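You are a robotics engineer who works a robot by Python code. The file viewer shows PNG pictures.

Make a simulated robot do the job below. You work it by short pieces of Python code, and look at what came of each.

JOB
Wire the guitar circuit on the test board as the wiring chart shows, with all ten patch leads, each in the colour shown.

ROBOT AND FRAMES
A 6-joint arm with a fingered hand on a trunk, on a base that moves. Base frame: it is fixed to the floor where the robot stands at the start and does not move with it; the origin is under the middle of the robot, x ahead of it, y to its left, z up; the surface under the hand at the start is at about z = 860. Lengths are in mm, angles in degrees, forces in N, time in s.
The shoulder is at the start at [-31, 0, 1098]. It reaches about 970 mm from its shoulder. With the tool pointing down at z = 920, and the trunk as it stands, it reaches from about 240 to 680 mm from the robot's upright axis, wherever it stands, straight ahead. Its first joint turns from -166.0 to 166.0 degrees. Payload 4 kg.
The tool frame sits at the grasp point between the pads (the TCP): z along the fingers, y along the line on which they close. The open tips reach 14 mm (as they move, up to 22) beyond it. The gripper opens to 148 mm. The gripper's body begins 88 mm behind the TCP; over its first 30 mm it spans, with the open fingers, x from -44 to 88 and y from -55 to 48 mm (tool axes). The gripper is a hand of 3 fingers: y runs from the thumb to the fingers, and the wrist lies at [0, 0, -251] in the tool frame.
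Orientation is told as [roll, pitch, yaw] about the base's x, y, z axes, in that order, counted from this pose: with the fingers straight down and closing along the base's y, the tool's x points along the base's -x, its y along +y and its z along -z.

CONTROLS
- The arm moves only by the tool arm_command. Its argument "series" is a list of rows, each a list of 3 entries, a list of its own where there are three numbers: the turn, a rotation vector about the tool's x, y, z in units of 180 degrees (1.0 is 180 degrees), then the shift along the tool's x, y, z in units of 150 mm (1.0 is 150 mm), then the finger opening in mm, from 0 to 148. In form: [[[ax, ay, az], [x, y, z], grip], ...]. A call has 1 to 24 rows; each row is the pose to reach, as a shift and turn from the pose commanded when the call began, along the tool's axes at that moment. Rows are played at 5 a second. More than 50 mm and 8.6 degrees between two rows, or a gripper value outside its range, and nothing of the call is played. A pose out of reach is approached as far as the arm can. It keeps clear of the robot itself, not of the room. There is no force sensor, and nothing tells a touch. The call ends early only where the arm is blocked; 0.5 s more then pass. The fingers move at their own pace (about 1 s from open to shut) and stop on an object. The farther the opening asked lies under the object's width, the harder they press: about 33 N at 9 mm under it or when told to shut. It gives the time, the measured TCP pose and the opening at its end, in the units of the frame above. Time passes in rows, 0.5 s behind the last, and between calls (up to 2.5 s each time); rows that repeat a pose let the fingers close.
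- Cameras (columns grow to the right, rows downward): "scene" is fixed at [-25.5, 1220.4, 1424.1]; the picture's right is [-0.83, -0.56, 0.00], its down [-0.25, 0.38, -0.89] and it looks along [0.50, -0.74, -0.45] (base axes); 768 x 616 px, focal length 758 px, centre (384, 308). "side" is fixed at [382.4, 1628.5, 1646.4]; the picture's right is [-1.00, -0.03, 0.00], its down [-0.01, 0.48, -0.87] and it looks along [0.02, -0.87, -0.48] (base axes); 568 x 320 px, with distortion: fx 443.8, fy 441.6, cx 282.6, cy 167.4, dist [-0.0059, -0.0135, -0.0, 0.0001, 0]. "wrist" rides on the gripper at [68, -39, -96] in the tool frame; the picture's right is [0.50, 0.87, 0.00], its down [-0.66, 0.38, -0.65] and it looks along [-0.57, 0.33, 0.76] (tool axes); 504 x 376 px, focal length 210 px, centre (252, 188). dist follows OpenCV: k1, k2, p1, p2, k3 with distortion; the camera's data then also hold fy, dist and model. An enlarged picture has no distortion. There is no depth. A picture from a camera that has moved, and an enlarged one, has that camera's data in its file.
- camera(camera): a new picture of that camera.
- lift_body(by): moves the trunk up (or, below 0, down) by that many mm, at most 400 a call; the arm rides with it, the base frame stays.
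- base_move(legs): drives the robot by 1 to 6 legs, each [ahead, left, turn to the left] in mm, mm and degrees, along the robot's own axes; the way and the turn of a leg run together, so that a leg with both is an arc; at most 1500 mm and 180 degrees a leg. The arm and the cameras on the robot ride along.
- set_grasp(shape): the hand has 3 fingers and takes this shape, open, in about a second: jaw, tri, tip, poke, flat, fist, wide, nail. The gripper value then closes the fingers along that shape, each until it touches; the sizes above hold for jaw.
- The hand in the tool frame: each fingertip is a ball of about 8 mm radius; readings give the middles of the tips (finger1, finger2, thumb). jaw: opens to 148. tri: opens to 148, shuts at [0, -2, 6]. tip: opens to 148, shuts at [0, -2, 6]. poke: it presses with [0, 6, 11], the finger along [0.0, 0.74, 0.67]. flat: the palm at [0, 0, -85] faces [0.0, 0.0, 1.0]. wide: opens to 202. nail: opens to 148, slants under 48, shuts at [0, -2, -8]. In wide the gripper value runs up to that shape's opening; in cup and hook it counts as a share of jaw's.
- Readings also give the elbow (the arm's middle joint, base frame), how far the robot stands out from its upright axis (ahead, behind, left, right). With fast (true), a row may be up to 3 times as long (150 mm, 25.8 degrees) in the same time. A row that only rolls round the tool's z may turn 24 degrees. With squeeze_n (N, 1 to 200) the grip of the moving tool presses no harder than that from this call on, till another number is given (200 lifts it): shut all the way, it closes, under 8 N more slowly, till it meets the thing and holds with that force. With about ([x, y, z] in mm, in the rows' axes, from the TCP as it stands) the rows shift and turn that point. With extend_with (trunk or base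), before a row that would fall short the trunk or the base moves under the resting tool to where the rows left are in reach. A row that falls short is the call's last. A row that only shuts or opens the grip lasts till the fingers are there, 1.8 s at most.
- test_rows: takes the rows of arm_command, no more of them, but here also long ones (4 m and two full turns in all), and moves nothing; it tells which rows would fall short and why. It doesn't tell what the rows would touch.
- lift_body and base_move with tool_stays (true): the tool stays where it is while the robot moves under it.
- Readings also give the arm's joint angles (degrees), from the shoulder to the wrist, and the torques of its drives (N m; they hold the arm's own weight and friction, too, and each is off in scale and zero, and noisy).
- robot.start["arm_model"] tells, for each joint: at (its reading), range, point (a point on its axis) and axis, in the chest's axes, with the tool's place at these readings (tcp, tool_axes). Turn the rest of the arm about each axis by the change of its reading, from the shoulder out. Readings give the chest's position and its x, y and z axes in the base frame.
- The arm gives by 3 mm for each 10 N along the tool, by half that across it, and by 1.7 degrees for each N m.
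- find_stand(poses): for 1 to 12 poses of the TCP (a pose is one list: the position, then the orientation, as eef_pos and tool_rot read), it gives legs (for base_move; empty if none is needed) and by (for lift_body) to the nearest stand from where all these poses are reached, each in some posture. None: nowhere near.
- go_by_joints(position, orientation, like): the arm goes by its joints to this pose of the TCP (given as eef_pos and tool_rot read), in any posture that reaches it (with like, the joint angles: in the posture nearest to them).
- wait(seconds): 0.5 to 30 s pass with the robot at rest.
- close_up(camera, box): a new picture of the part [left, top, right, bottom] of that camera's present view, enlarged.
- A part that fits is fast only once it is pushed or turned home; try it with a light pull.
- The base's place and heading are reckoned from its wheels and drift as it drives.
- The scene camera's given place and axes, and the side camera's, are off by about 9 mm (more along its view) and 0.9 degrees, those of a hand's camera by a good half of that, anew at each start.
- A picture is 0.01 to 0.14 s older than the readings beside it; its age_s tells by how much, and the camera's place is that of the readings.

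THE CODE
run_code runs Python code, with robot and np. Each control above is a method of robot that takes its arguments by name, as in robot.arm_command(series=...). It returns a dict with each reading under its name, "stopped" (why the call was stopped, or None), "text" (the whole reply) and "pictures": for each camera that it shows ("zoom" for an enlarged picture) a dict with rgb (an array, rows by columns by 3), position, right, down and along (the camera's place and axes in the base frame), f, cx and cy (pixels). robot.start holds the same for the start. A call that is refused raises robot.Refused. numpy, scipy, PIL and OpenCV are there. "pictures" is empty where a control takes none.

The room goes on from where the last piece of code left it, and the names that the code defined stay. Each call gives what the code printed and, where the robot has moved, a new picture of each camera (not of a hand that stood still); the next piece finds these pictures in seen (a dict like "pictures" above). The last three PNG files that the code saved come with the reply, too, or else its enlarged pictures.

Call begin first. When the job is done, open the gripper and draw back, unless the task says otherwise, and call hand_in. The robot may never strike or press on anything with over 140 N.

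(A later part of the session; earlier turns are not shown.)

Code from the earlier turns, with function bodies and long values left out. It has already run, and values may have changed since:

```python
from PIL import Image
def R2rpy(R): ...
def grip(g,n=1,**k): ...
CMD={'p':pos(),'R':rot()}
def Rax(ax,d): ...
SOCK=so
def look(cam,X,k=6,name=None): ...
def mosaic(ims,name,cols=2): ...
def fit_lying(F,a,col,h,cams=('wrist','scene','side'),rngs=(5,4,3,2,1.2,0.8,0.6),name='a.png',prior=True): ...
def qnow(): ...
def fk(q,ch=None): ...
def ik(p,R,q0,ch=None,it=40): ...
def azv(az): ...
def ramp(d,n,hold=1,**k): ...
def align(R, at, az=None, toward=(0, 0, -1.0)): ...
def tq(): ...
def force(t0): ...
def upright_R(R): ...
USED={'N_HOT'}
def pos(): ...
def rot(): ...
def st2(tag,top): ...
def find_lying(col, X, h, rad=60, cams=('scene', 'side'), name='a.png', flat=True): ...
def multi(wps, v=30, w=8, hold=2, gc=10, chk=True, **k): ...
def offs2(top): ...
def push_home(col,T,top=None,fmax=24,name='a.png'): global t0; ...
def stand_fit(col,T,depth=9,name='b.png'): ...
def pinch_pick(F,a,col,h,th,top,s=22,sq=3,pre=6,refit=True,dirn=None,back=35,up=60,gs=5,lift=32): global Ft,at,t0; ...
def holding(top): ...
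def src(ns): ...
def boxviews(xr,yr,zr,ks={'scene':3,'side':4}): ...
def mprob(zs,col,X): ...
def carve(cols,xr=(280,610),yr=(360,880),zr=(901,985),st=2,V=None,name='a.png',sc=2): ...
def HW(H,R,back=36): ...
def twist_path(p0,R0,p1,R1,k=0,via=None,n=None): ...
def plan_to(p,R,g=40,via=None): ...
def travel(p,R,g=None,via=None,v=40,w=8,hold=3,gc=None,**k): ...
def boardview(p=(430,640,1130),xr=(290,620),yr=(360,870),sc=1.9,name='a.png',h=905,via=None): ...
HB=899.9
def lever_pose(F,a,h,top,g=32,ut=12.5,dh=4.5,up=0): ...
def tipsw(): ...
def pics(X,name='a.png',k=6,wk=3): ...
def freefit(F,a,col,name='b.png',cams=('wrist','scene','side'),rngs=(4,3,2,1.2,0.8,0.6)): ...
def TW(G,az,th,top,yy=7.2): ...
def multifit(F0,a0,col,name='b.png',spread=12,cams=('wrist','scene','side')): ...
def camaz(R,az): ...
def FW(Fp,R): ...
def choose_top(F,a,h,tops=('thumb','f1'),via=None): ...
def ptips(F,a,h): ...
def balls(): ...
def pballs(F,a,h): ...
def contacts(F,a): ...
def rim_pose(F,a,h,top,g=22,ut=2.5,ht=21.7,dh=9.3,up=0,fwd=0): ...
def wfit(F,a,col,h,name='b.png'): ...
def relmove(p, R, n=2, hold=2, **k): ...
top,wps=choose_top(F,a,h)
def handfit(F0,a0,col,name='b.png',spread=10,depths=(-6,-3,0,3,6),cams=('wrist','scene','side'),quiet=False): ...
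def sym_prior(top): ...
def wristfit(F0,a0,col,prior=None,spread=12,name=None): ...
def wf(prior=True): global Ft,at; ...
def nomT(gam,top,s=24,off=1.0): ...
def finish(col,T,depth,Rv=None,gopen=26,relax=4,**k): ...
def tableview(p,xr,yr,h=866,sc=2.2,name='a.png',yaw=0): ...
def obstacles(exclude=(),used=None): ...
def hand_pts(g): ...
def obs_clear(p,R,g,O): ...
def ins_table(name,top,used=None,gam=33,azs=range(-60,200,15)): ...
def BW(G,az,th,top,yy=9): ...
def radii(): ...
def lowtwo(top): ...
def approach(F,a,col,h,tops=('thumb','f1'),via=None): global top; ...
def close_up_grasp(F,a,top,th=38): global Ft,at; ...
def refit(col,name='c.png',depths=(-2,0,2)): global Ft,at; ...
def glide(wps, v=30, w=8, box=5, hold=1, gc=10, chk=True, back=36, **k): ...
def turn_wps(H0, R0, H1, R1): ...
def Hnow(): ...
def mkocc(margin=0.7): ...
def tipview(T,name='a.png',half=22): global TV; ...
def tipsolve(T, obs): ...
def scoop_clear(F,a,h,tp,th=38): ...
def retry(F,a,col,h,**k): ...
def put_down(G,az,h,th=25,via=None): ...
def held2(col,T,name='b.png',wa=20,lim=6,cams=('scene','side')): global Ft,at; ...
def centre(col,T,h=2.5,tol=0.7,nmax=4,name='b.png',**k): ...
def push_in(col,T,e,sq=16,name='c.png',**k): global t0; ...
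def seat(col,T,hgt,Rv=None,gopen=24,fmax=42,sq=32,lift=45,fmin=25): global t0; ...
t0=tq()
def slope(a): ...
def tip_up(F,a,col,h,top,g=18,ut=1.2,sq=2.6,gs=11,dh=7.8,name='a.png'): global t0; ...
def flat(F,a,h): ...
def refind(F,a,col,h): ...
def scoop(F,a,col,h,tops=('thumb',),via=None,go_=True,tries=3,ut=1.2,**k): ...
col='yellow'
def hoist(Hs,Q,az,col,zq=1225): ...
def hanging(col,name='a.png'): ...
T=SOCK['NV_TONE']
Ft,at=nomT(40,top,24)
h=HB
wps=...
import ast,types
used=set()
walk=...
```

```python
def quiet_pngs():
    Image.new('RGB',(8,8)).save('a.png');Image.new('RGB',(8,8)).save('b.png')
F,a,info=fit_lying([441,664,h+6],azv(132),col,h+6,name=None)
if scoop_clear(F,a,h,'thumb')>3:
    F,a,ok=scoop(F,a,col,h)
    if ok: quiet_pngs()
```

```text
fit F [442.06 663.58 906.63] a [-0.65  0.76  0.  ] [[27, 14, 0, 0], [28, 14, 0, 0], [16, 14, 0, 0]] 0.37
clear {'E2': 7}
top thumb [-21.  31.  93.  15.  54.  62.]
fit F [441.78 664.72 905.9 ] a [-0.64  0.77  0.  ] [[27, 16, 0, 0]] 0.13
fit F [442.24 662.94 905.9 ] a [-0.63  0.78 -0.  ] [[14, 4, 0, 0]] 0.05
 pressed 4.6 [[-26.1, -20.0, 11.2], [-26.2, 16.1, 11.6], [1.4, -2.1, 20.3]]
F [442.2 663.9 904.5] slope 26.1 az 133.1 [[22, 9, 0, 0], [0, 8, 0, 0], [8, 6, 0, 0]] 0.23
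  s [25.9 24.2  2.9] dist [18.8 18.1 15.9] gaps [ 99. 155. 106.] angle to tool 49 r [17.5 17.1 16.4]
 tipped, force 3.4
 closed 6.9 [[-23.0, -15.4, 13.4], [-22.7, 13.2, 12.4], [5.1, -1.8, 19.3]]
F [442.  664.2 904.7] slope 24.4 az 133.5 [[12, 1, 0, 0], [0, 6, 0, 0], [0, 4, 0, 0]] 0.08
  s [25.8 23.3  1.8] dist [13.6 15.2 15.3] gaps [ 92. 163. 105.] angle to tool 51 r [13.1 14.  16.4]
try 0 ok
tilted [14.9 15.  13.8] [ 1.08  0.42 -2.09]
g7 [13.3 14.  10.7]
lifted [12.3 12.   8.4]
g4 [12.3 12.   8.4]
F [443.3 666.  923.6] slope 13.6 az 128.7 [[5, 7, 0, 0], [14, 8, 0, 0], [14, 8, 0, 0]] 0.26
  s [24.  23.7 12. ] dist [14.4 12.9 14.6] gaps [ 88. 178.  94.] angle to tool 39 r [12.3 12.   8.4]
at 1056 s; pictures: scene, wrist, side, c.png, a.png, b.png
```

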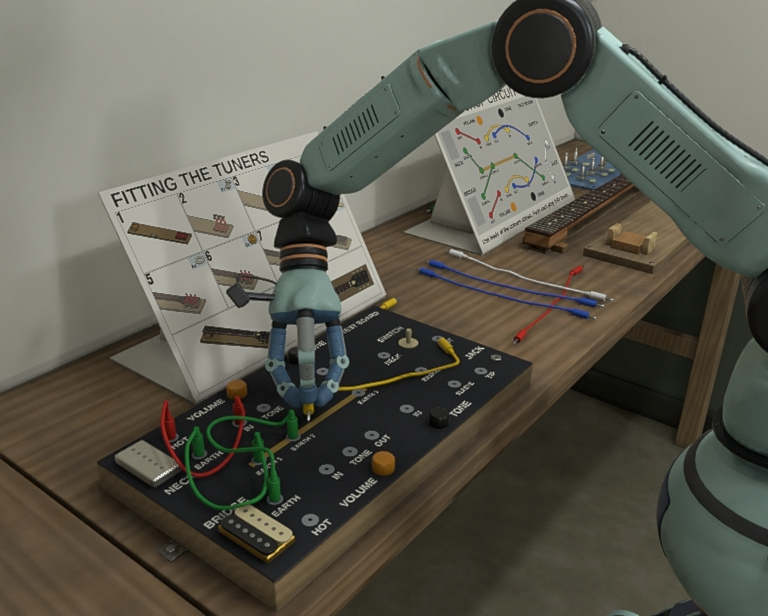

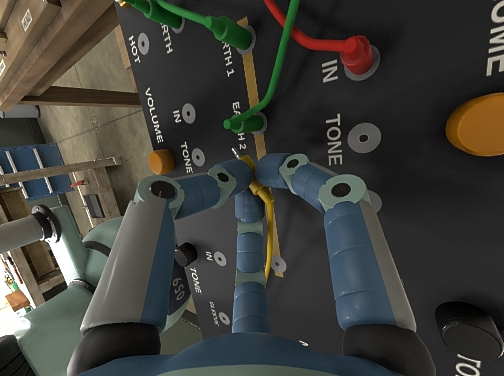

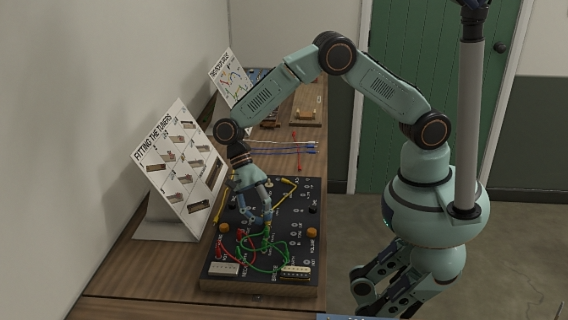

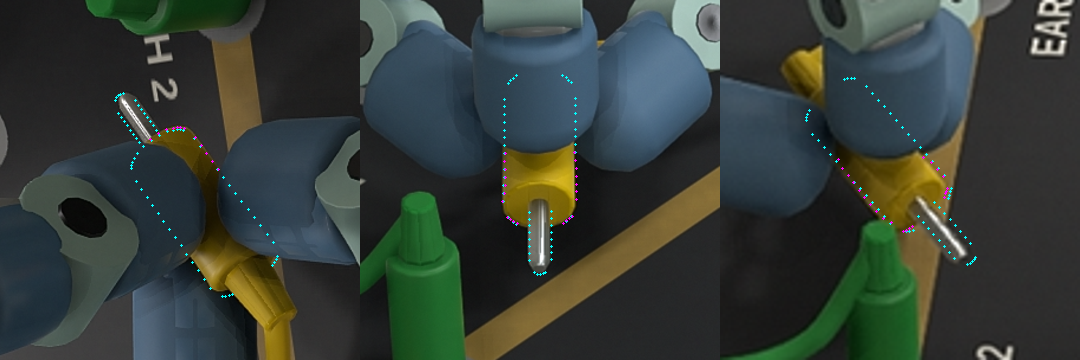

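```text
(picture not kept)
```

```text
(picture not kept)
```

```python
off=hoist([[435,615,975],[400,530,1100],[385,470,1190],[385,460,1240]],np.array([385,445.]),105,col,zq=1235)
```

```text
[12.2 11.6  7.8]
[11.4 11.6  7.8] [  17.    2.   92.   35.   98. -124.]
F [ 386.7  446.5 1198. ] slope 79.9 az 114.4 [[0, 0, 0, 0], [12, 8, 0, 0], [15, 4, 0, 0]] 0.23
  s [24.9 24.6 18.5] dist [13.7 14.1 13.9] gaps [100.  96. 164.] angle to tool 28 r [11.4 11.6  7.8]
hanging tip [392. 477. 951.] from H [   3.   36. -282.]
at 1070 s; pictures: scene, wrist, side, a.png
```

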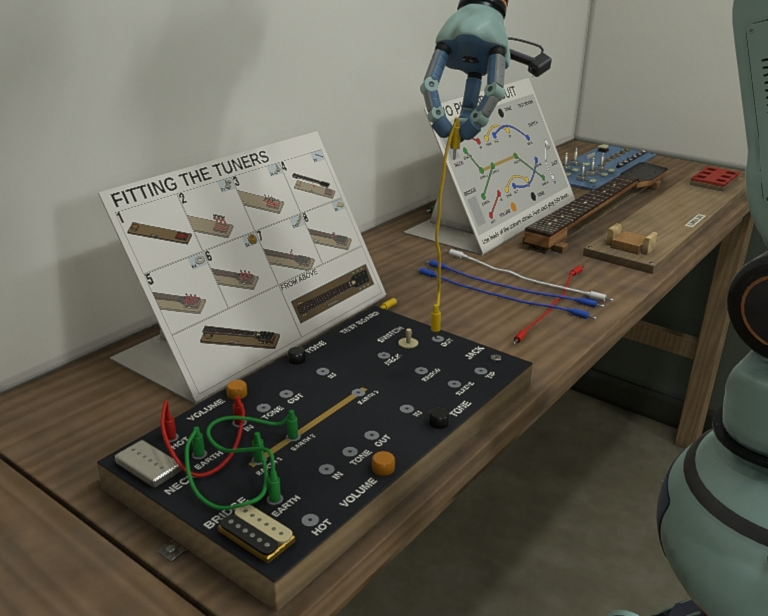

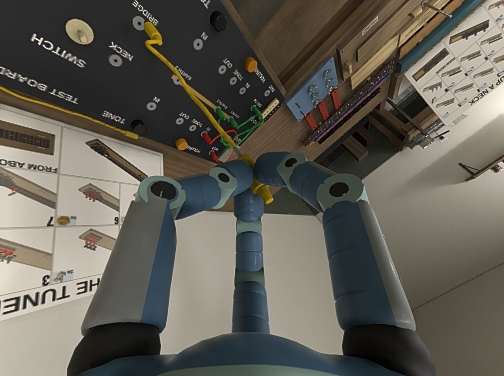

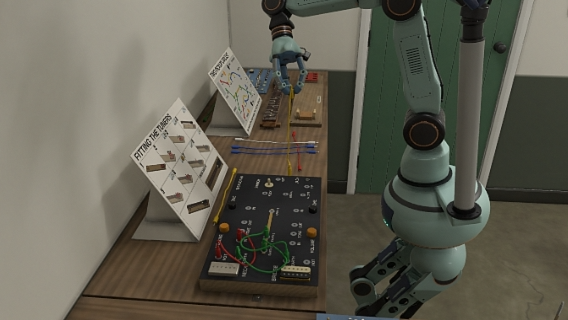

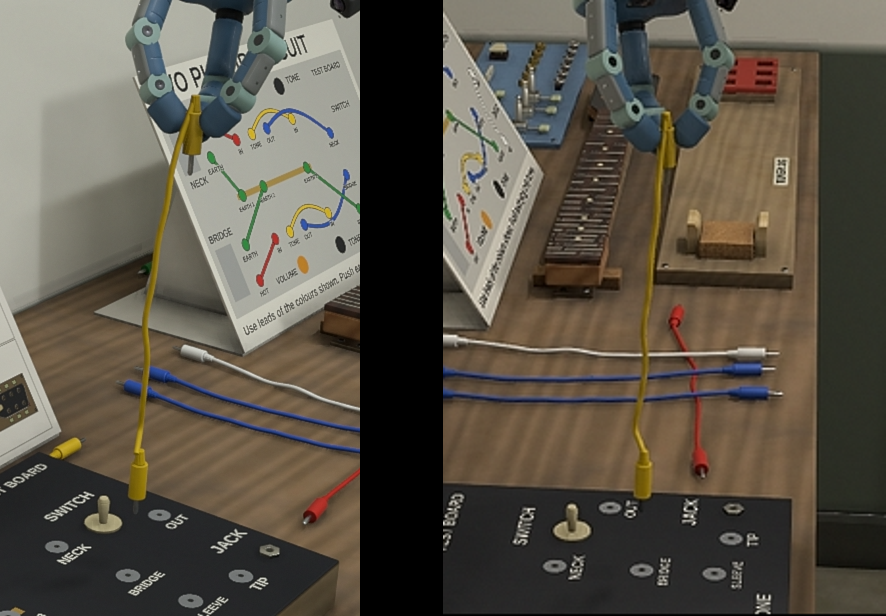

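```python
def lay_hover(T,Q,off,az,col,zs=(1000,985)):
    Ri=align(rot(),at,az);Sx=np.r_[Q[:2]-off[:2],0];z0=Q[2]-off[2];E=np.r_[T[:2],0]
    def P_(u,z): return HW(Sx+(E-Sx)*u+[0,0,z],Ri)
    wps=[P_(0,z0+25),P_(0,z0+3),P_(.1,z0-14),P_(.33,z0-48),P_(.62,z0-115),P_(.88,zs[0]),P_(1,zs[1]),FW(T+[0,0,13.7+12],Ri)]
    glide(wps,v=25,box=3,hold=2)
    r_=centre(col,T)
    c=(T+Q)/2+[0,0,25];mosaic([Image.fromarray(look('scene',c,2.6)['rgb']).crop((0,100,768,520)),look('side',c,3.5)],'a.png');return r_
F,a,e,ok=lay_hover(T,np.array([385,445,HB]),off,115,col)
```

```text
tip-hole [ 4.2 -2.  12.4] a [ 0.07 -0.07 -0.99] [20 23] 0.1 sd [0.19 0.3  0.09] shift [ 0.6 -0.7  3.4] 
tip-hole [ 0.  -0.1  4.2] a [-0.    0.01 -1.  ] [24 25] 0.15 sd [0.11 0.15 0.09] shift [-1.2 -0.1 -2.1] 
tip-hole [-0.6  0.9  2.1] a [-0.    0.01 -1.  ] [23 24] 0.14 sd [0.11 0.15 0.08] shift [0.7 1.3 1. ] 
tip-hole [-0.1  0.2  3.1] a [-0.    0.01 -1.  ] [22 25] 0.17 sd [0.11 0.15 0.09] shift [-0.3 -1.3  0. ]
at 1081 s; pictures: scene, wrist, side, b.png, a.png
```

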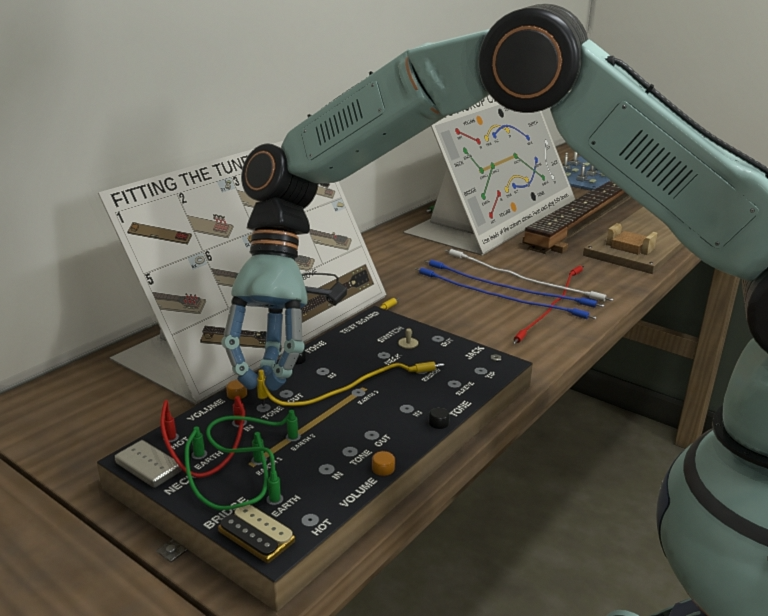

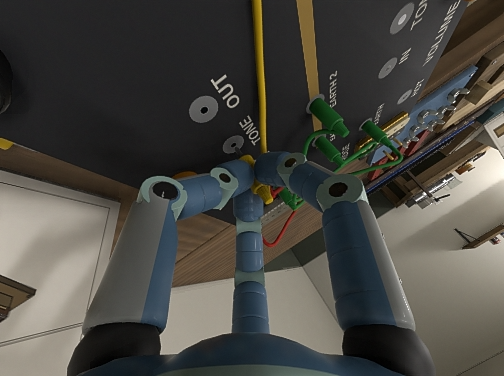

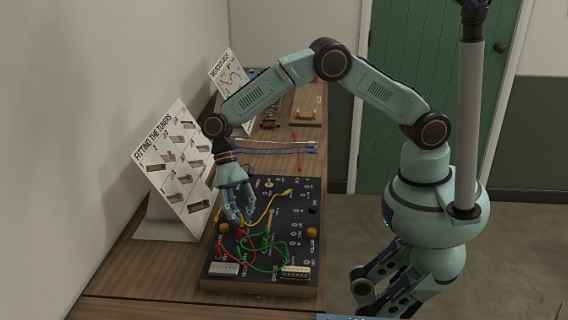

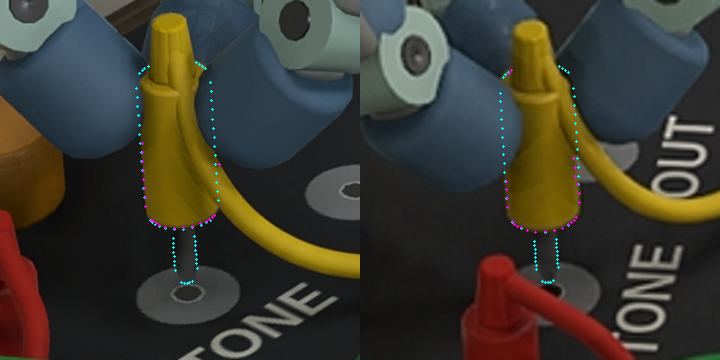

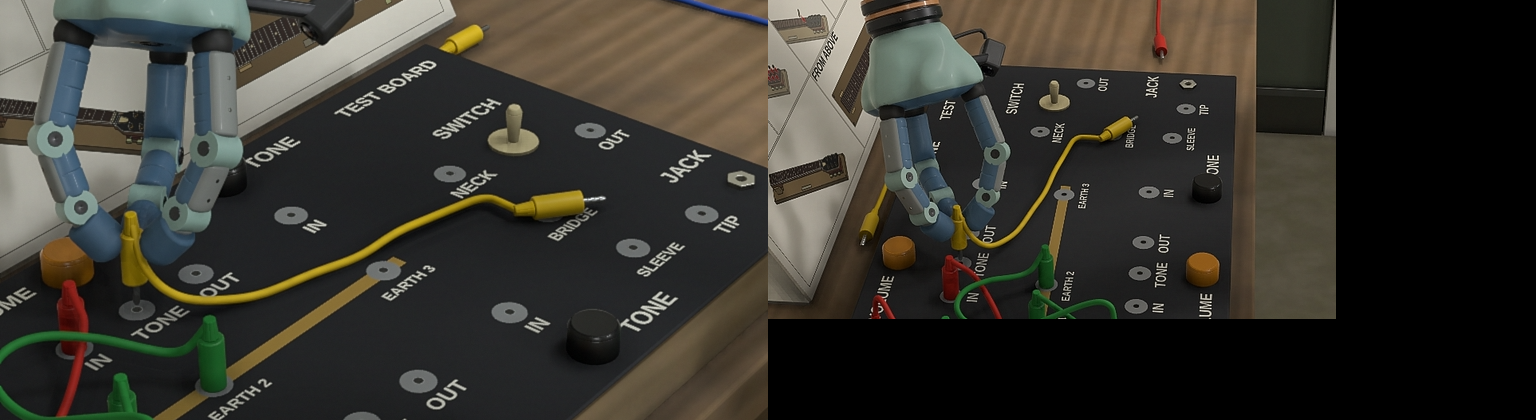

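```python
def seat_R(name,gopen=24,span=40):
    T_=SOCK[name];O=obstacles([name]);Rv=upright_R(CMD['R']);best=None
    for dy in range(-span,span+1,5):
        R=Rax('z',dy)@Rv;c=obs_clear(T_+[0,0,24],R,gopen+4,O);m=min(c.values());sc=min(m,9)-0.03*abs(dy)
        if best is None or sc>best[0]: best=(sc,dy,m,min(c,key=c.get),R)
    print('seat yaw',best[1],'clear %.1f'%best[2],best[3]);return best[4]
def plug_home(name,col,e,gopen=22,**k):
    T_=SOCK[name];F,a,e,ok=push_in(col,T_,e,**k)
    if not ok: return False
    ramp([0,0,2.5],1,hold=0);grip(gopen,2)
    Fs,as_,info=seat(col,T_,float(np.clip(13.7+e[2],3.5,8)),Rv=seat_R(name,gopen),gopen=gopen)
    Image.new('RGB',(8,8)).save('c.png');look('scene',T_+[-10,-30,25],3,'b.png')
    if abs(Fs[2]-T_[2])<0.7: USED.add(name);print(name,'HOME');return True
    return False
plug_home('NV_TONE',col,e)
```

```text
tip-hole [ 0.3  0.  -2.9] a [-0.    0.01 -1.  ] [20 25] 0.1 sd [0.16 0.27 0.08] shift [0.2 0.9 0.7] 
    [0.21 0.29 1.2 ]
tip-hole [-0.   0.3 -6. ] a [ 0.05 -0.04 -1.  ] [27 27] 0.16 sd [0.21 0.28 0.08] shift [-0.8  1.1  0.2] 
    [-0.34  0.78  3.39]
tip-hole [-0.1  0.3 -6.7] a [ 0.05 -0.06 -1.  ] [25 26] 0.14 sd [0.18 0.24 0.09] shift [-0.7  1.9  2.3] 
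    [ 1.55 -1.6   6.73]
tip-hole [-0.   0.7 -6.5] a [ 0.06 -0.06 -1.  ] [31 25] 0.25 sd [0.19 0.21 0.12] shift [-1.3  0.5  6. ] POOR
    [ 2.49 -2.88  2.66]
seat yaw -10 clear 8.2 NV_IN
  standing: front height 5.57 a [-0.03 -0.01 -1.  ] [[7, 13, 0, 0], [3, 15, 0, 0]] 0.22
   force [-1.1 -0.7 16.4]
  standing: front height 4.37 a [-0.01 -0.02 -1.  ] [[4, 14, 0, 0], [2, 14, 0, 0]] 0.24
   force [ 0.2 -0.4 19.2]
  standing: front height 1.70 a [ 0.   -0.03 -1.  ] [[5, 14, 0, 0], [3, 13, 0, 0]] 0.27
   force [-0.9 -1.3 20.1]
  standing: front height -0.25 a [-0.01 -0.03 -1.  ] [[5, 13, 0, 0], [2, 11, 0, 0]] 0.24
   force [-1.1 -1.6 22.8]
  standing: front height -0.25 a [-0.01 -0.02 -1.  ] [[5, 13, 0, 0], [2, 10, 0, 0]] 0.19
   force [-0.6 -1.6 29.2]
   pull 9.4   pull -2.9
  standing: front height -0.25 a [ 0.   -0.02 -1.  ] [[5, 15, 0, 0], [3, 11, 0, 0]] 0.26
  standing: front height -0.00 a [ 0.04 -0.04 -1.  ] [[28, 21, 0, 0], [24, 12, 0, 0]] 0.21
NV_TONE HOME
at 1102 s; pictures: scene, wrist, side, a.png, c.png, b.png
```

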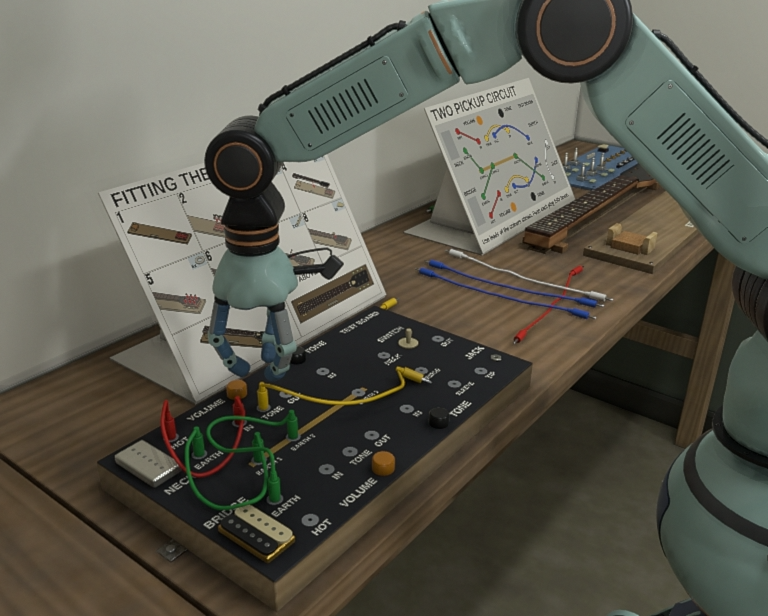

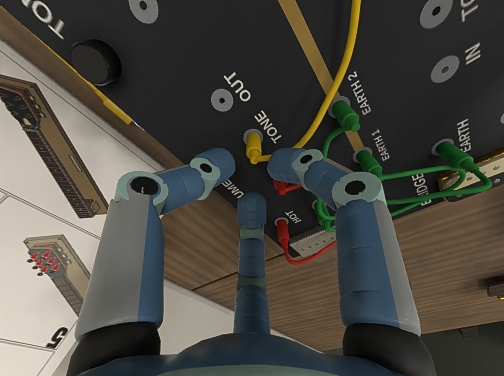

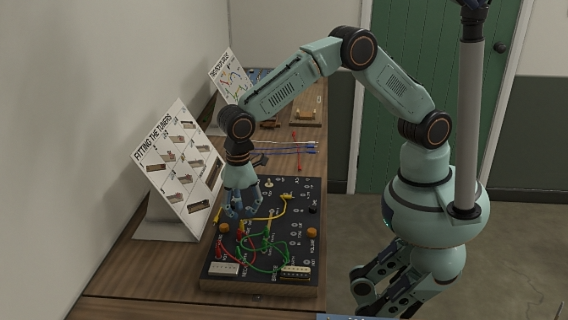

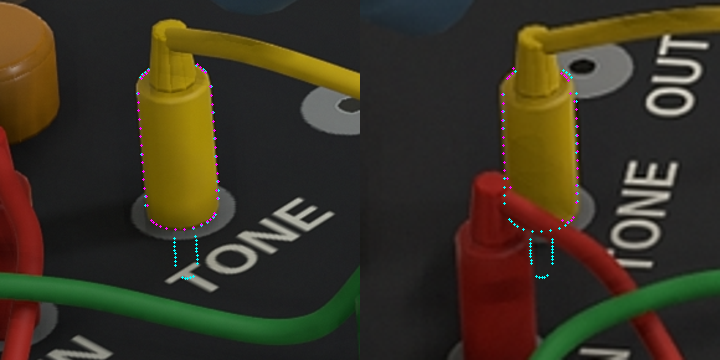

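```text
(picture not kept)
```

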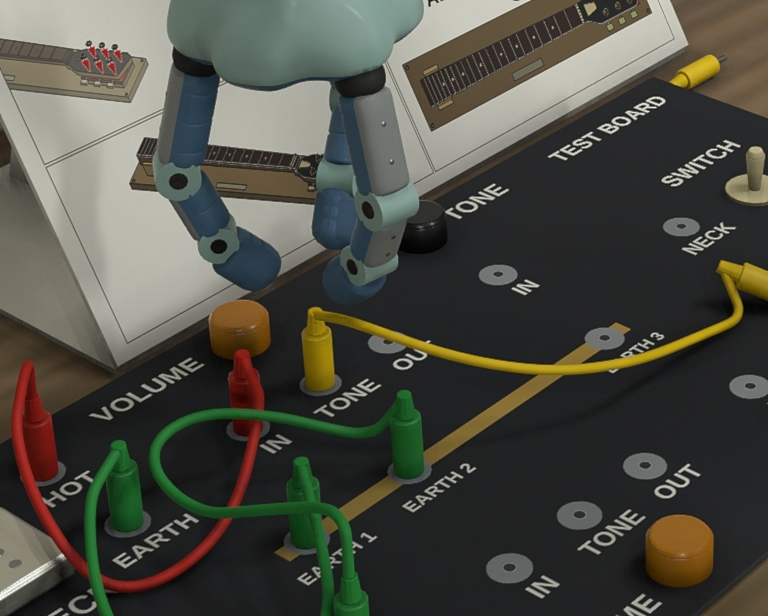

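```python
ramp([0,0,70],2,hold=0,g=40)
im=boardview((420,540,1070),xr=(300,540),yr=(400,680),sc=2.5,name='a.png')
```

```text
at 1105 s; pictures: scene, wrist, side, a.png
```

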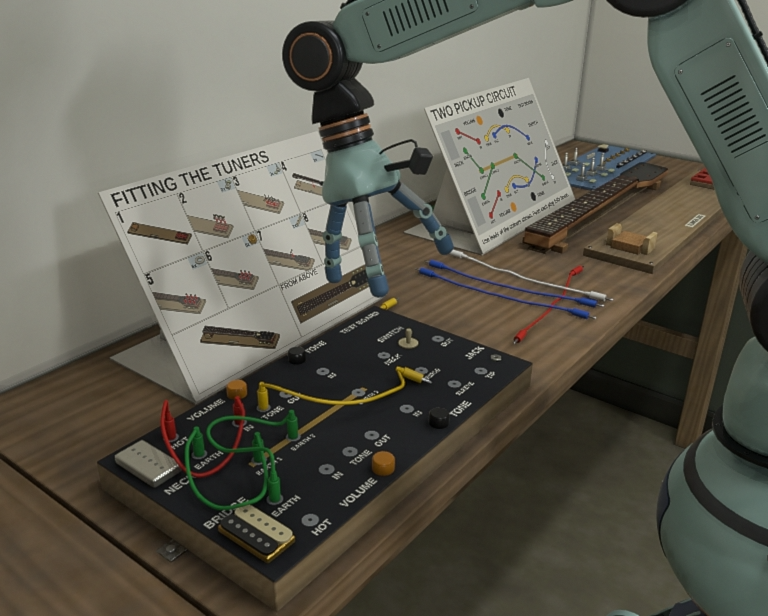

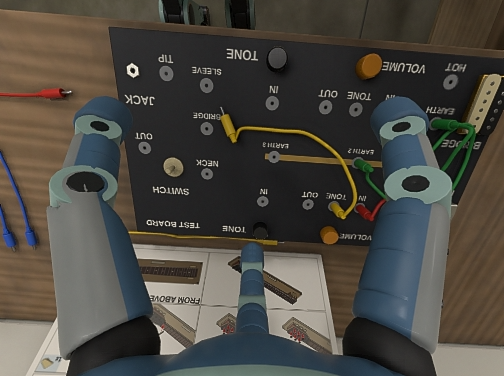

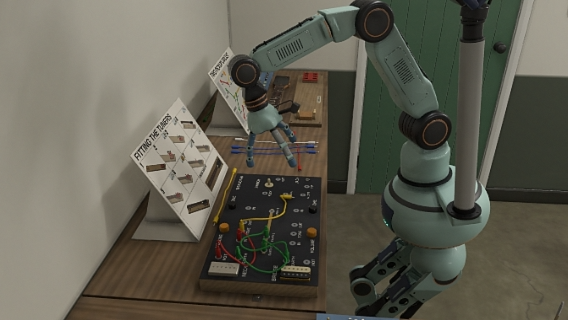

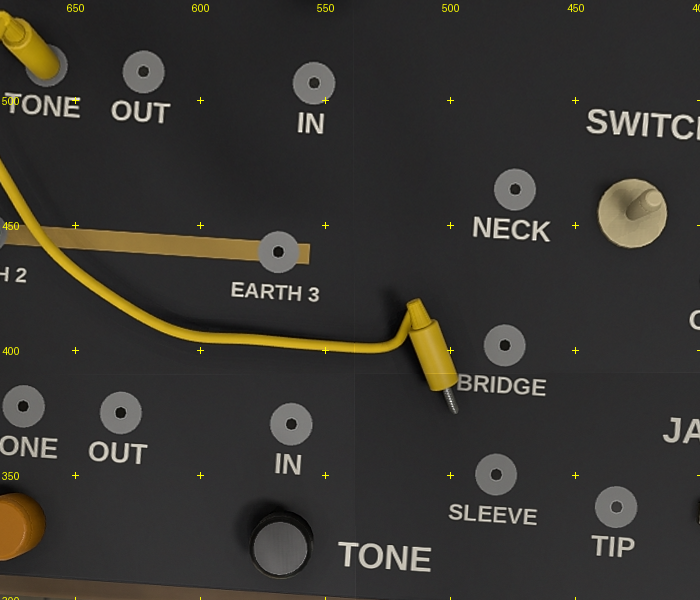

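```python
def tidy(F,a,col,h,F_new,az_new,s=11,th=40,tp='thumb',via=None):
    global top,t0
    top=tp;F,a=flat(F,a,h);az=np.degrees(np.arctan2(a[1],a[0]));G=F-a*s;G[2]=h+10
    p,R=BW(G+[0,0,35],az,th,top,yy=11.6);travel(p,R,g=36,via=via if via is not None else [p+[0,0,50]],hold=2,squeeze_n=200)
    F1,a1,info=fit_lying(F,a,col,h+6,cams=['wrist'],name=None)
    if np.sum(info['n'])>=25 and np.linalg.norm(F1-F)<5: F,a=F1,a1
    az=np.degrees(np.arctan2(a[1],a[0]));G=F-a*s;G[2]=h+10
    relmove(*BW(G+[0,0,8],az,th,top,yy=11.6),n=3,hold=1,g=24);t0=tq();ramp([0,0,-11],2,hold=1);f=force(t0)[2]
    if f<5: ramp([0,0,-2],1,hold=1)
    print('down %.1f'%force(t0)[2],pballs(F,a,h));grip(5,2,squeeze_n=3);print(radii())
    G2=np.r_[F_new[:2],h+10]-azv(az_new)*s
    multi([(CMD['p']+[0,0,8],CMD['R']),BW(G2+[0,0,6],az_new,th,top,yy=9),BW(G2+[0,0,1],az_new,th,top,yy=9)],v=15,w=7,hold=1,verbose=False);print(radii())
    grip(24,1,squeeze_n=200);return refind(np.r_[F_new[:2],h+6],azv(az_new),col,h)
F,a,info=multifit(np.array([385,502,h+6.]),azv(-160),col,name=None)
F,a,ok=tidy(F,a,col,h,np.array([378,470.]),-125);print(ok)
_=look('wrist',F,1.6,'a.png')
```

```text
F [386.4 502.4 904.9] slope 19.5 az -156.6 [[28, 17, 0, 0], [28, 11, 0, 0], [26, 16, 0, 0]] 0.18
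fit F [386.42 502.39 905.9 ] a [-0.92 -0.4   0.  ] [[0, 0, 0, 0]] 0.0
down 8.9 [[-12.3, -19.4, 7.8], [-12.1, 18.9, 7.6], [13.1, -0.2, 27.0]]
[13.5 12.5 10.5]
[14.3 12.5 10.5]
fit F [385.05 475.53 905.9 ] a [-0.87 -0.49  0.  ] [[27, 11, 0, 0]] 0.1
True
at 1117 s; pictures: scene, wrist, side, a.png
```

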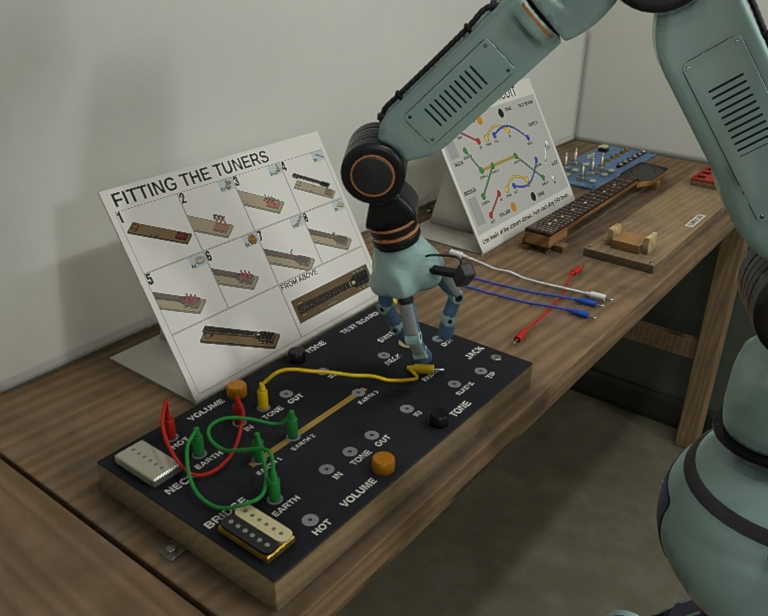

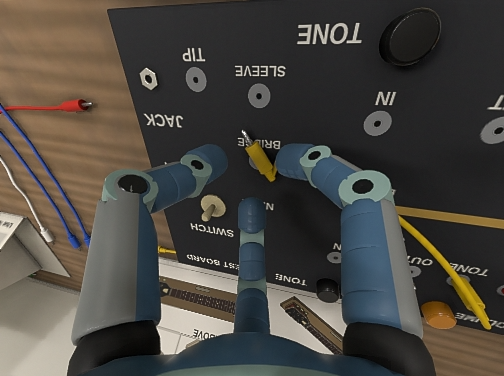

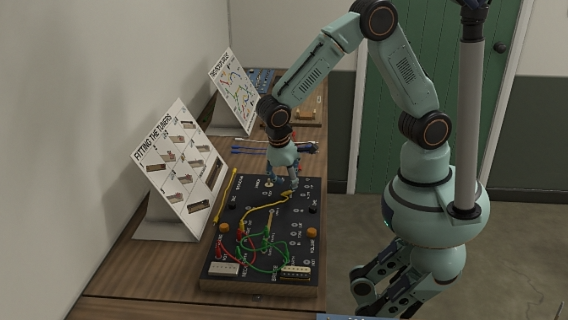

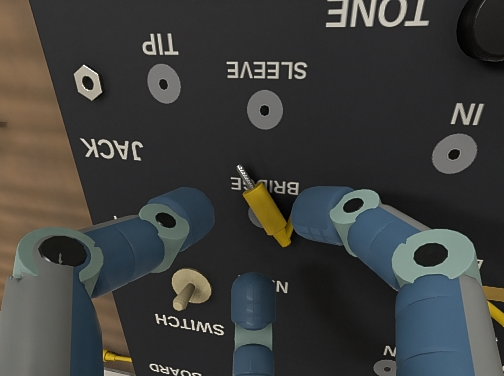

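```python
multi([(CMD['p']+[10,0,55],CMD['R'])],g=80,hold=2,verbose=False)
b=np.radians(12);F2,a2,info=multifit(F,a*np.cos(b)-[0,0,np.sin(b)],col,name='b.png',spread=8)
_=pics(F-a*22,wk=3)
```

```text
F [384.9 474.4 906.4] slope 0.4 az -150.1 [[26, 0, 0, 0], [27, 11, 0, 0], [25, 14, 0, 0]] 0.2
at 1118 s; pictures: scene, wrist, side, b.png, a.png
```

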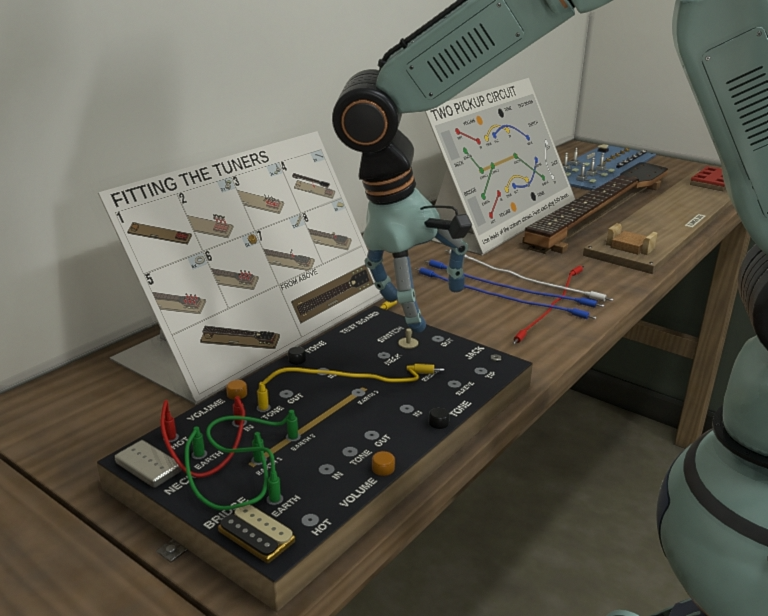

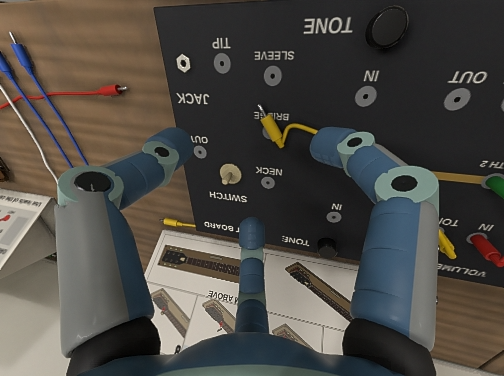

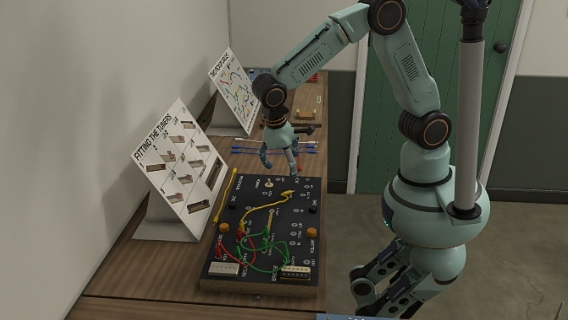

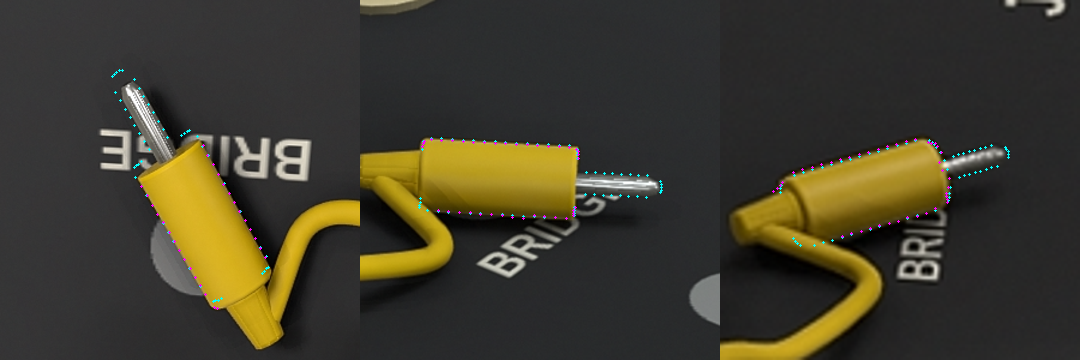

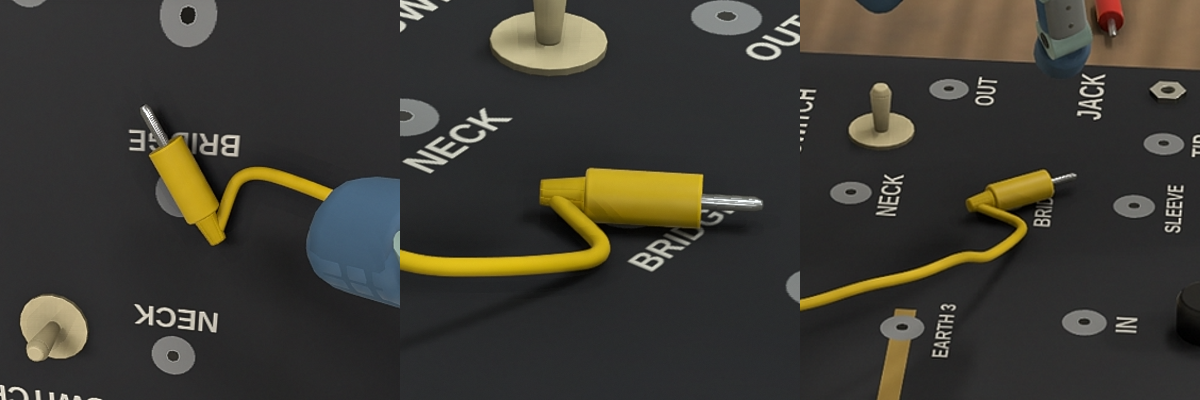

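```python
def ray_pt(name,az,L=278): return SOCK[name][:2]+azv(az)[:2]*L
Fn=ray_pt('NV_TONE',-127);print(Fn,{k:round(v) for k,v in obs_clear(*BW(np.r_[Fn,h+10]-azv(-127)*11,-127,40,'thumb',11.6),24,obstacles()).items() if v<25})
F,a,ok=tidy(F2,a2,col,h,Fn,-127,s=9,via=[]);print(ok)
multi([(CMD['p']+[10,0,40],CMD['R'])],g=70,hold=2,verbose=False)
_=pics(F-a*22,wk=2.5)
```

```text
[349.48 442.5 ] {}
fit F [384.94 474.36 905.9 ] a [-0.87 -0.5   0.  ] [[0, 0, 0, 0]] 0.0
down 10.6 [[-9.3, -17.0, 9.0], [-9.0, 22.4, 8.1], [16.2, 2.3, 30.2]]
[12.4 12.8  9.4]
[12.4 13.2  9.4]
fit F [348.14 451.64 905.9 ] a [-0.81 -0.59  0.  ] [[8, 0, 0, 0]] 0.16
False
at 1130 s; pictures: scene, wrist, side, a.png
```

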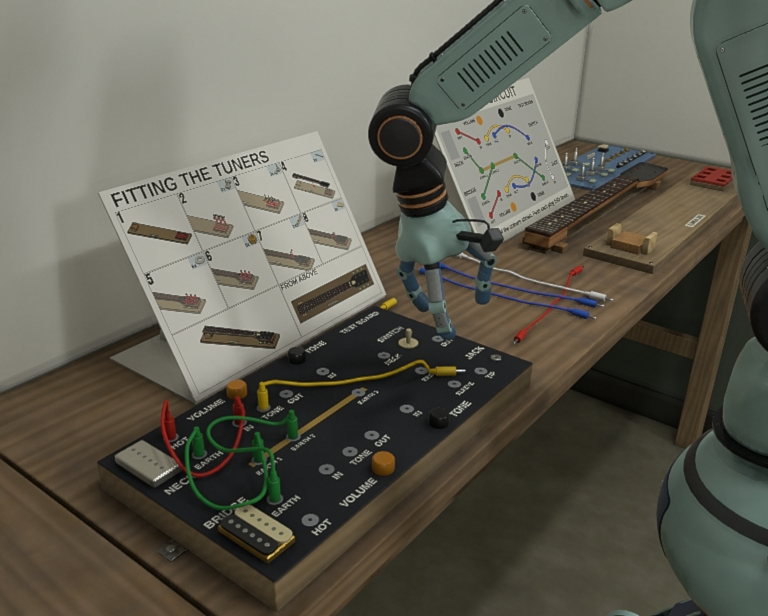

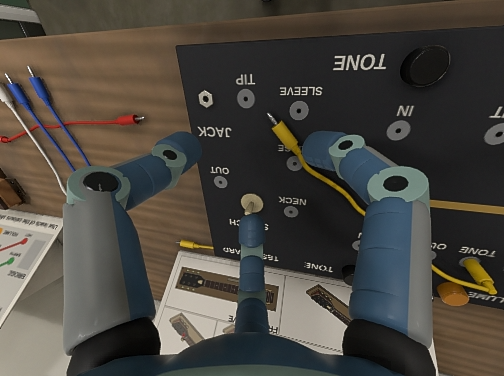

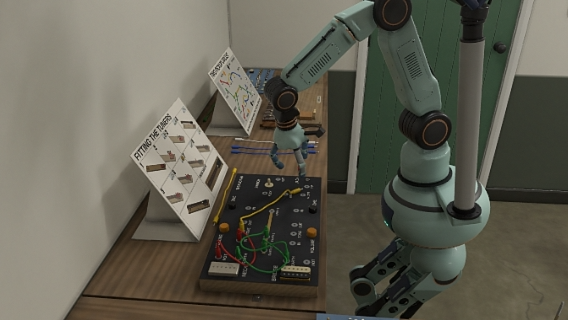

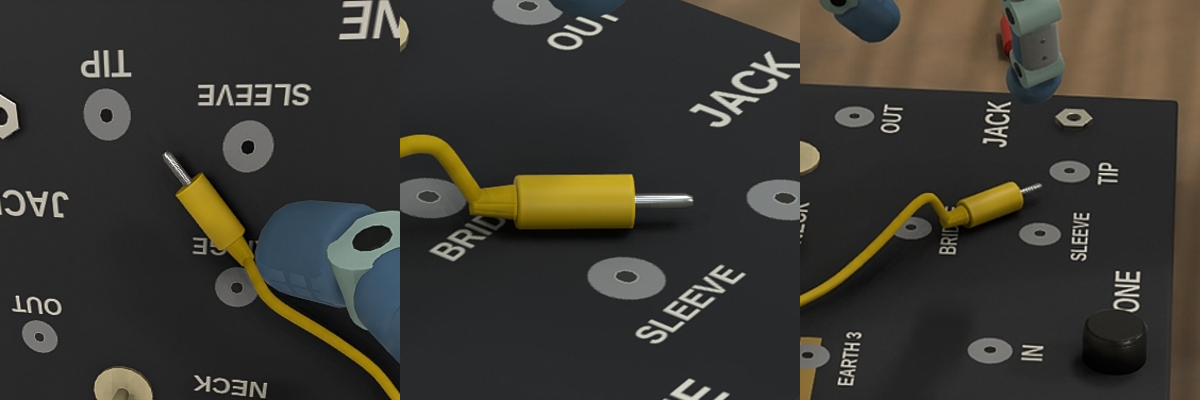

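```python
F,a=find_lying(col,np.array([372,470.]),h+6,rad=40,name=None)
if scoop_clear(F,a,h,'thumb')>3:
    F,a,ok=scoop(F,a,col,h,via=[])
    if ok: quiet_pngs()
```

```text
fit F [359.63 460.58 905.69] a [-0.81 -0.59  0.  ] [[28, 15, 0, 0], [28, 21, 0, 0]] 0.19
az -144
clear {}
top thumb [-14.  20. 113. -10.  54. -14.]
fit F [359.1  460.99 905.91] a [-0.81 -0.59 -0.  ] [[28, 16, 0, 0]] 0.13
fit F [359.7  461.47 905.9 ] a [-0.81 -0.59 -0.  ] [[17, 4, 0, 0]] 0.08
 pressed 6.6 [[-27.7, -18.1, 10.4], [-27.1, 17.2, 10.6], [1.2, 1.0, 18.4]]
F [356.5 461.3 906. ] slope 11.7 az -145.0 [[23, 7, 0, 0], [13, 4, 0, 0], [0, 5, 0, 0]] 0.21
  s [25.5 25.6 -0.8] dist [19.4 15.9 13.9] gaps [ 85. 178.  97.] angle to tool 63 r [17.4 16.9 16.3]
F [357.9 460.4 905.7] slope 14.7 az -147.3 [[24, 12, 0, 0], [16, 1, 0, 0], [0, 6, 0, 0]] 0.19
  s [24.3 25.8 -2.4] dist [19.8 15.7 13.7] gaps [ 93. 167. 100.] angle to tool 60 r [17.4 16.9 18. ]
 tipped, force 3.5
 closed 1.5 [[-22.8, -16.7, 12.0], [-22.5, 14.2, 10.2], [5.1, -1.1, 17.6]]
F [362.8 464.1 903.5] slope 12.3 az -138.3 [[18, 7, 0, 0], [6, 5, 0, 0], [1, 2, 0, 0]] 0.26
  s [21.5 17.9 -5.8] dist [15.  16.5 15.7] gaps [ 86.  69. 205.] angle to tool 63 r [14.7 14.5 16.1]
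try 0 sank
fit F [360.03 465.45 905.9 ] a [-0.82 -0.57 -0.  ] [[28, 16, 0, 0]] 0.11
clear {}
fit F [360.49 464.98 905.9 ] a [-0.82 -0.57 -0.  ] [[11, 4, 0, 0]] 0.07
 pressed 5.6 [[-28.7, -18.4, 11.5], [-29.5, 16.4, 11.2], [1.0, -1.6, 19.4]]
F [360.2 464.4 905.3] slope 0.0 az -145.9 [[19, 5, 0, 0], [13, 4, 0, 0], [1, 6, 0, 0]] 0.16
  s [25.8 27.1 -0.7] dist [19.8 16.7 14.6] gaps [ 79.  66. 216.] angle to tool 75 r [16.4 17.7 14.7]
F [359.3 463.8 905.8] slope 12.6 az -149.4 [[23, 11, 0, 0], [17, 0, 0, 0], [1, 2, 0, 0]] 0.17
  s [25.7 29.1 -0.8] dist [20.2 14.6 12.8] gaps [ 89. 172.  99.] angle to tool 62 r [16.4 17.7 17.7]
F [360.2 466.3 905.3] slope -0.2 az -149.6 [[23, 7, 0, 0], [14, 8, 0, 0], [2, 19, 0, 0]] 0.31
  s [ 21.3  24.9 -10.3] dist [19.1 16.3 12.2] gaps [ 72.  84. 204.] angle to tool 75 r [16.4 17.7 20.8]
try 1 slipped
fit F [361.95 464.09 905.91] a [-0.87 -0.5  -0.  ] [[28, 16, 0, 0]] 0.09
clear {}
fit F [361.6  464.66 905.9 ] a [-0.87 -0.49 -0.  ] [[18, 4, 0, 0]] 0.11
 pressed 5.0 [[-30.5, -16.9, 11.6], [-29.9, 18.3, 10.7], [-0.8, 0.5, 19.7]]
F [362.4 465.1 906.5] slope -3.4 az -152.3 [[19, 8, 0, 0], [16, 4, 0, 0], [5, 7, 0, 0]] 0.2
  s [27.2 27.8 -0.2] dist [17.8 19.3 12.5] gaps [ 68.  75. 216.] angle to tool 78 r [16.6 17.6 14.9]
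F [361.4 464.4 906.6] slope 6.5 az -152.3 [[19, 8, 0, 0], [17, 3, 0, 0], [5, 7, 0, 0]] 0.23
  s [27.7 28.2  0.3] dist [16.3 19.  12. ] gaps [ 78.  95. 187.] angle to tool 68 r [16.6 17.6 16.1]
F [360.2 463.9 905.7] slope 17.8 az -150.5 [[20, 9, 0, 0], [17, 8, 0, 0], [7, 6, 0, 0]] 0.2
  s [27.5 26.6 -0.1] dist [16.1 19.9 13.3] gaps [106. 156.  98.] angle to tool 57 r [16.6 17.6 18.4]
 tipped, force 8.8
 closed 7.4 [[-23.2, -14.5, 12.9], [-23.6, 17.2, 12.7], [3.9, 1.6, 19.3]]
F [360.9 463.3 905.2] slope 16.3 az -151.5 [[17, 4, 0, 0], [16, 4, 0, 0], [3, 8, 0, 0]] 0.14
  s [25.4 26.4  1.5] dist [15.9 15.8 14.2] gaps [ 91. 182.  87.] angle to tool 59 r [14.6 14.9 16.1]
try 2 ok
tilted [14.6 14.9 14.9] [-0.85 -1.2  -5.57]
g7 [12.9 13.7 12.6]
lifted [11.5 11.   9.2]
g4 [11.5 12.2  9.2]
F [361.9 460.3 923.5] slope 13.1 az -150.0 [[6, 7, 0, 0], [10, 8, 0, 0], [5, 13, 0, 0]] 0.09
  s [25.3 25.4 14.2] dist [13.7 13.9 15.5] gaps [ 91.  87. 183.] angle to tool 39 r [11.5 12.2  9.2]
at 1158 s; pictures: scene, wrist, side, c.png, a.png, b.png
```

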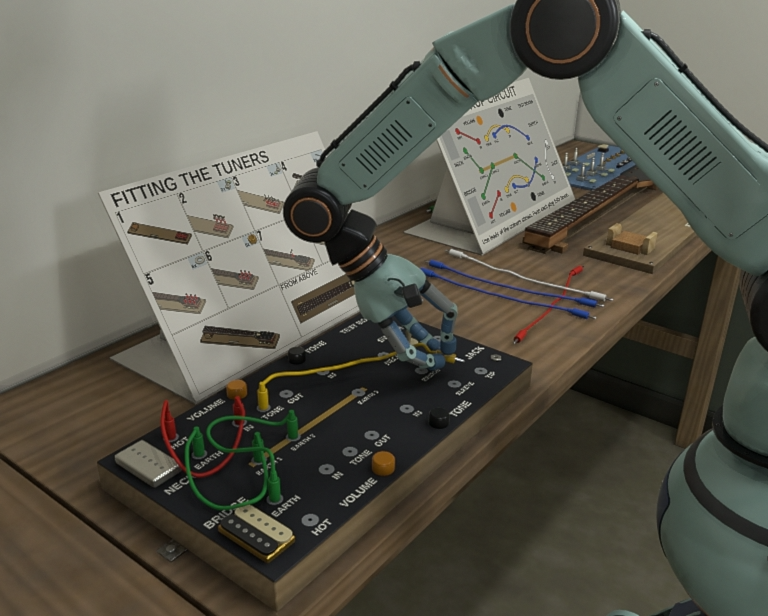

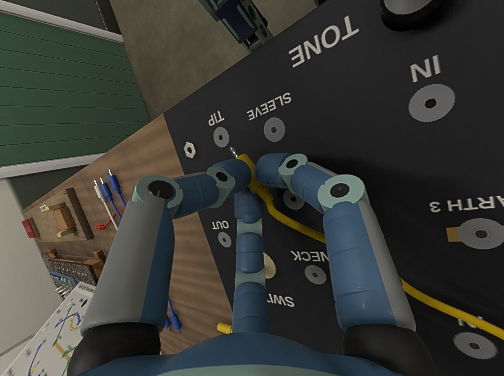

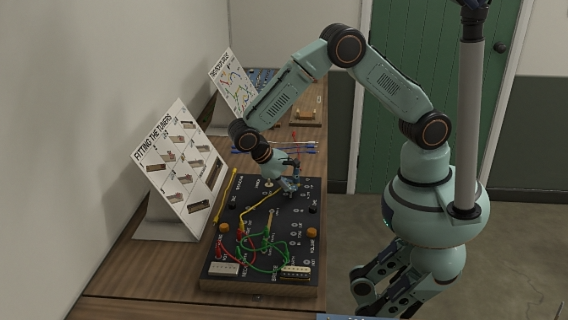

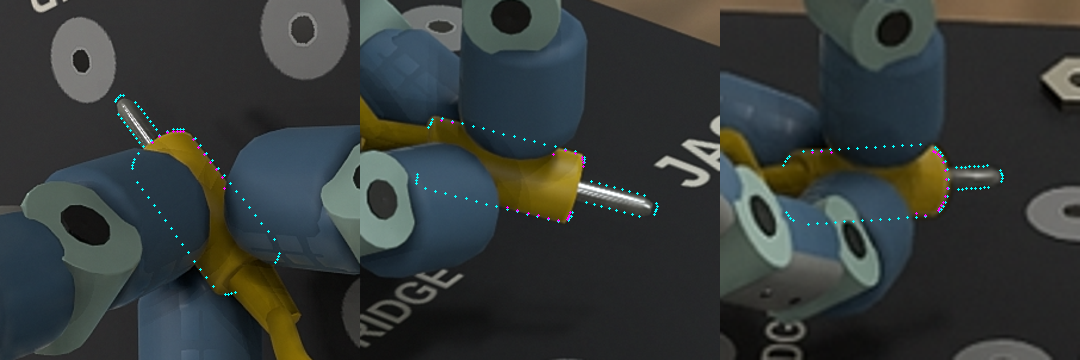

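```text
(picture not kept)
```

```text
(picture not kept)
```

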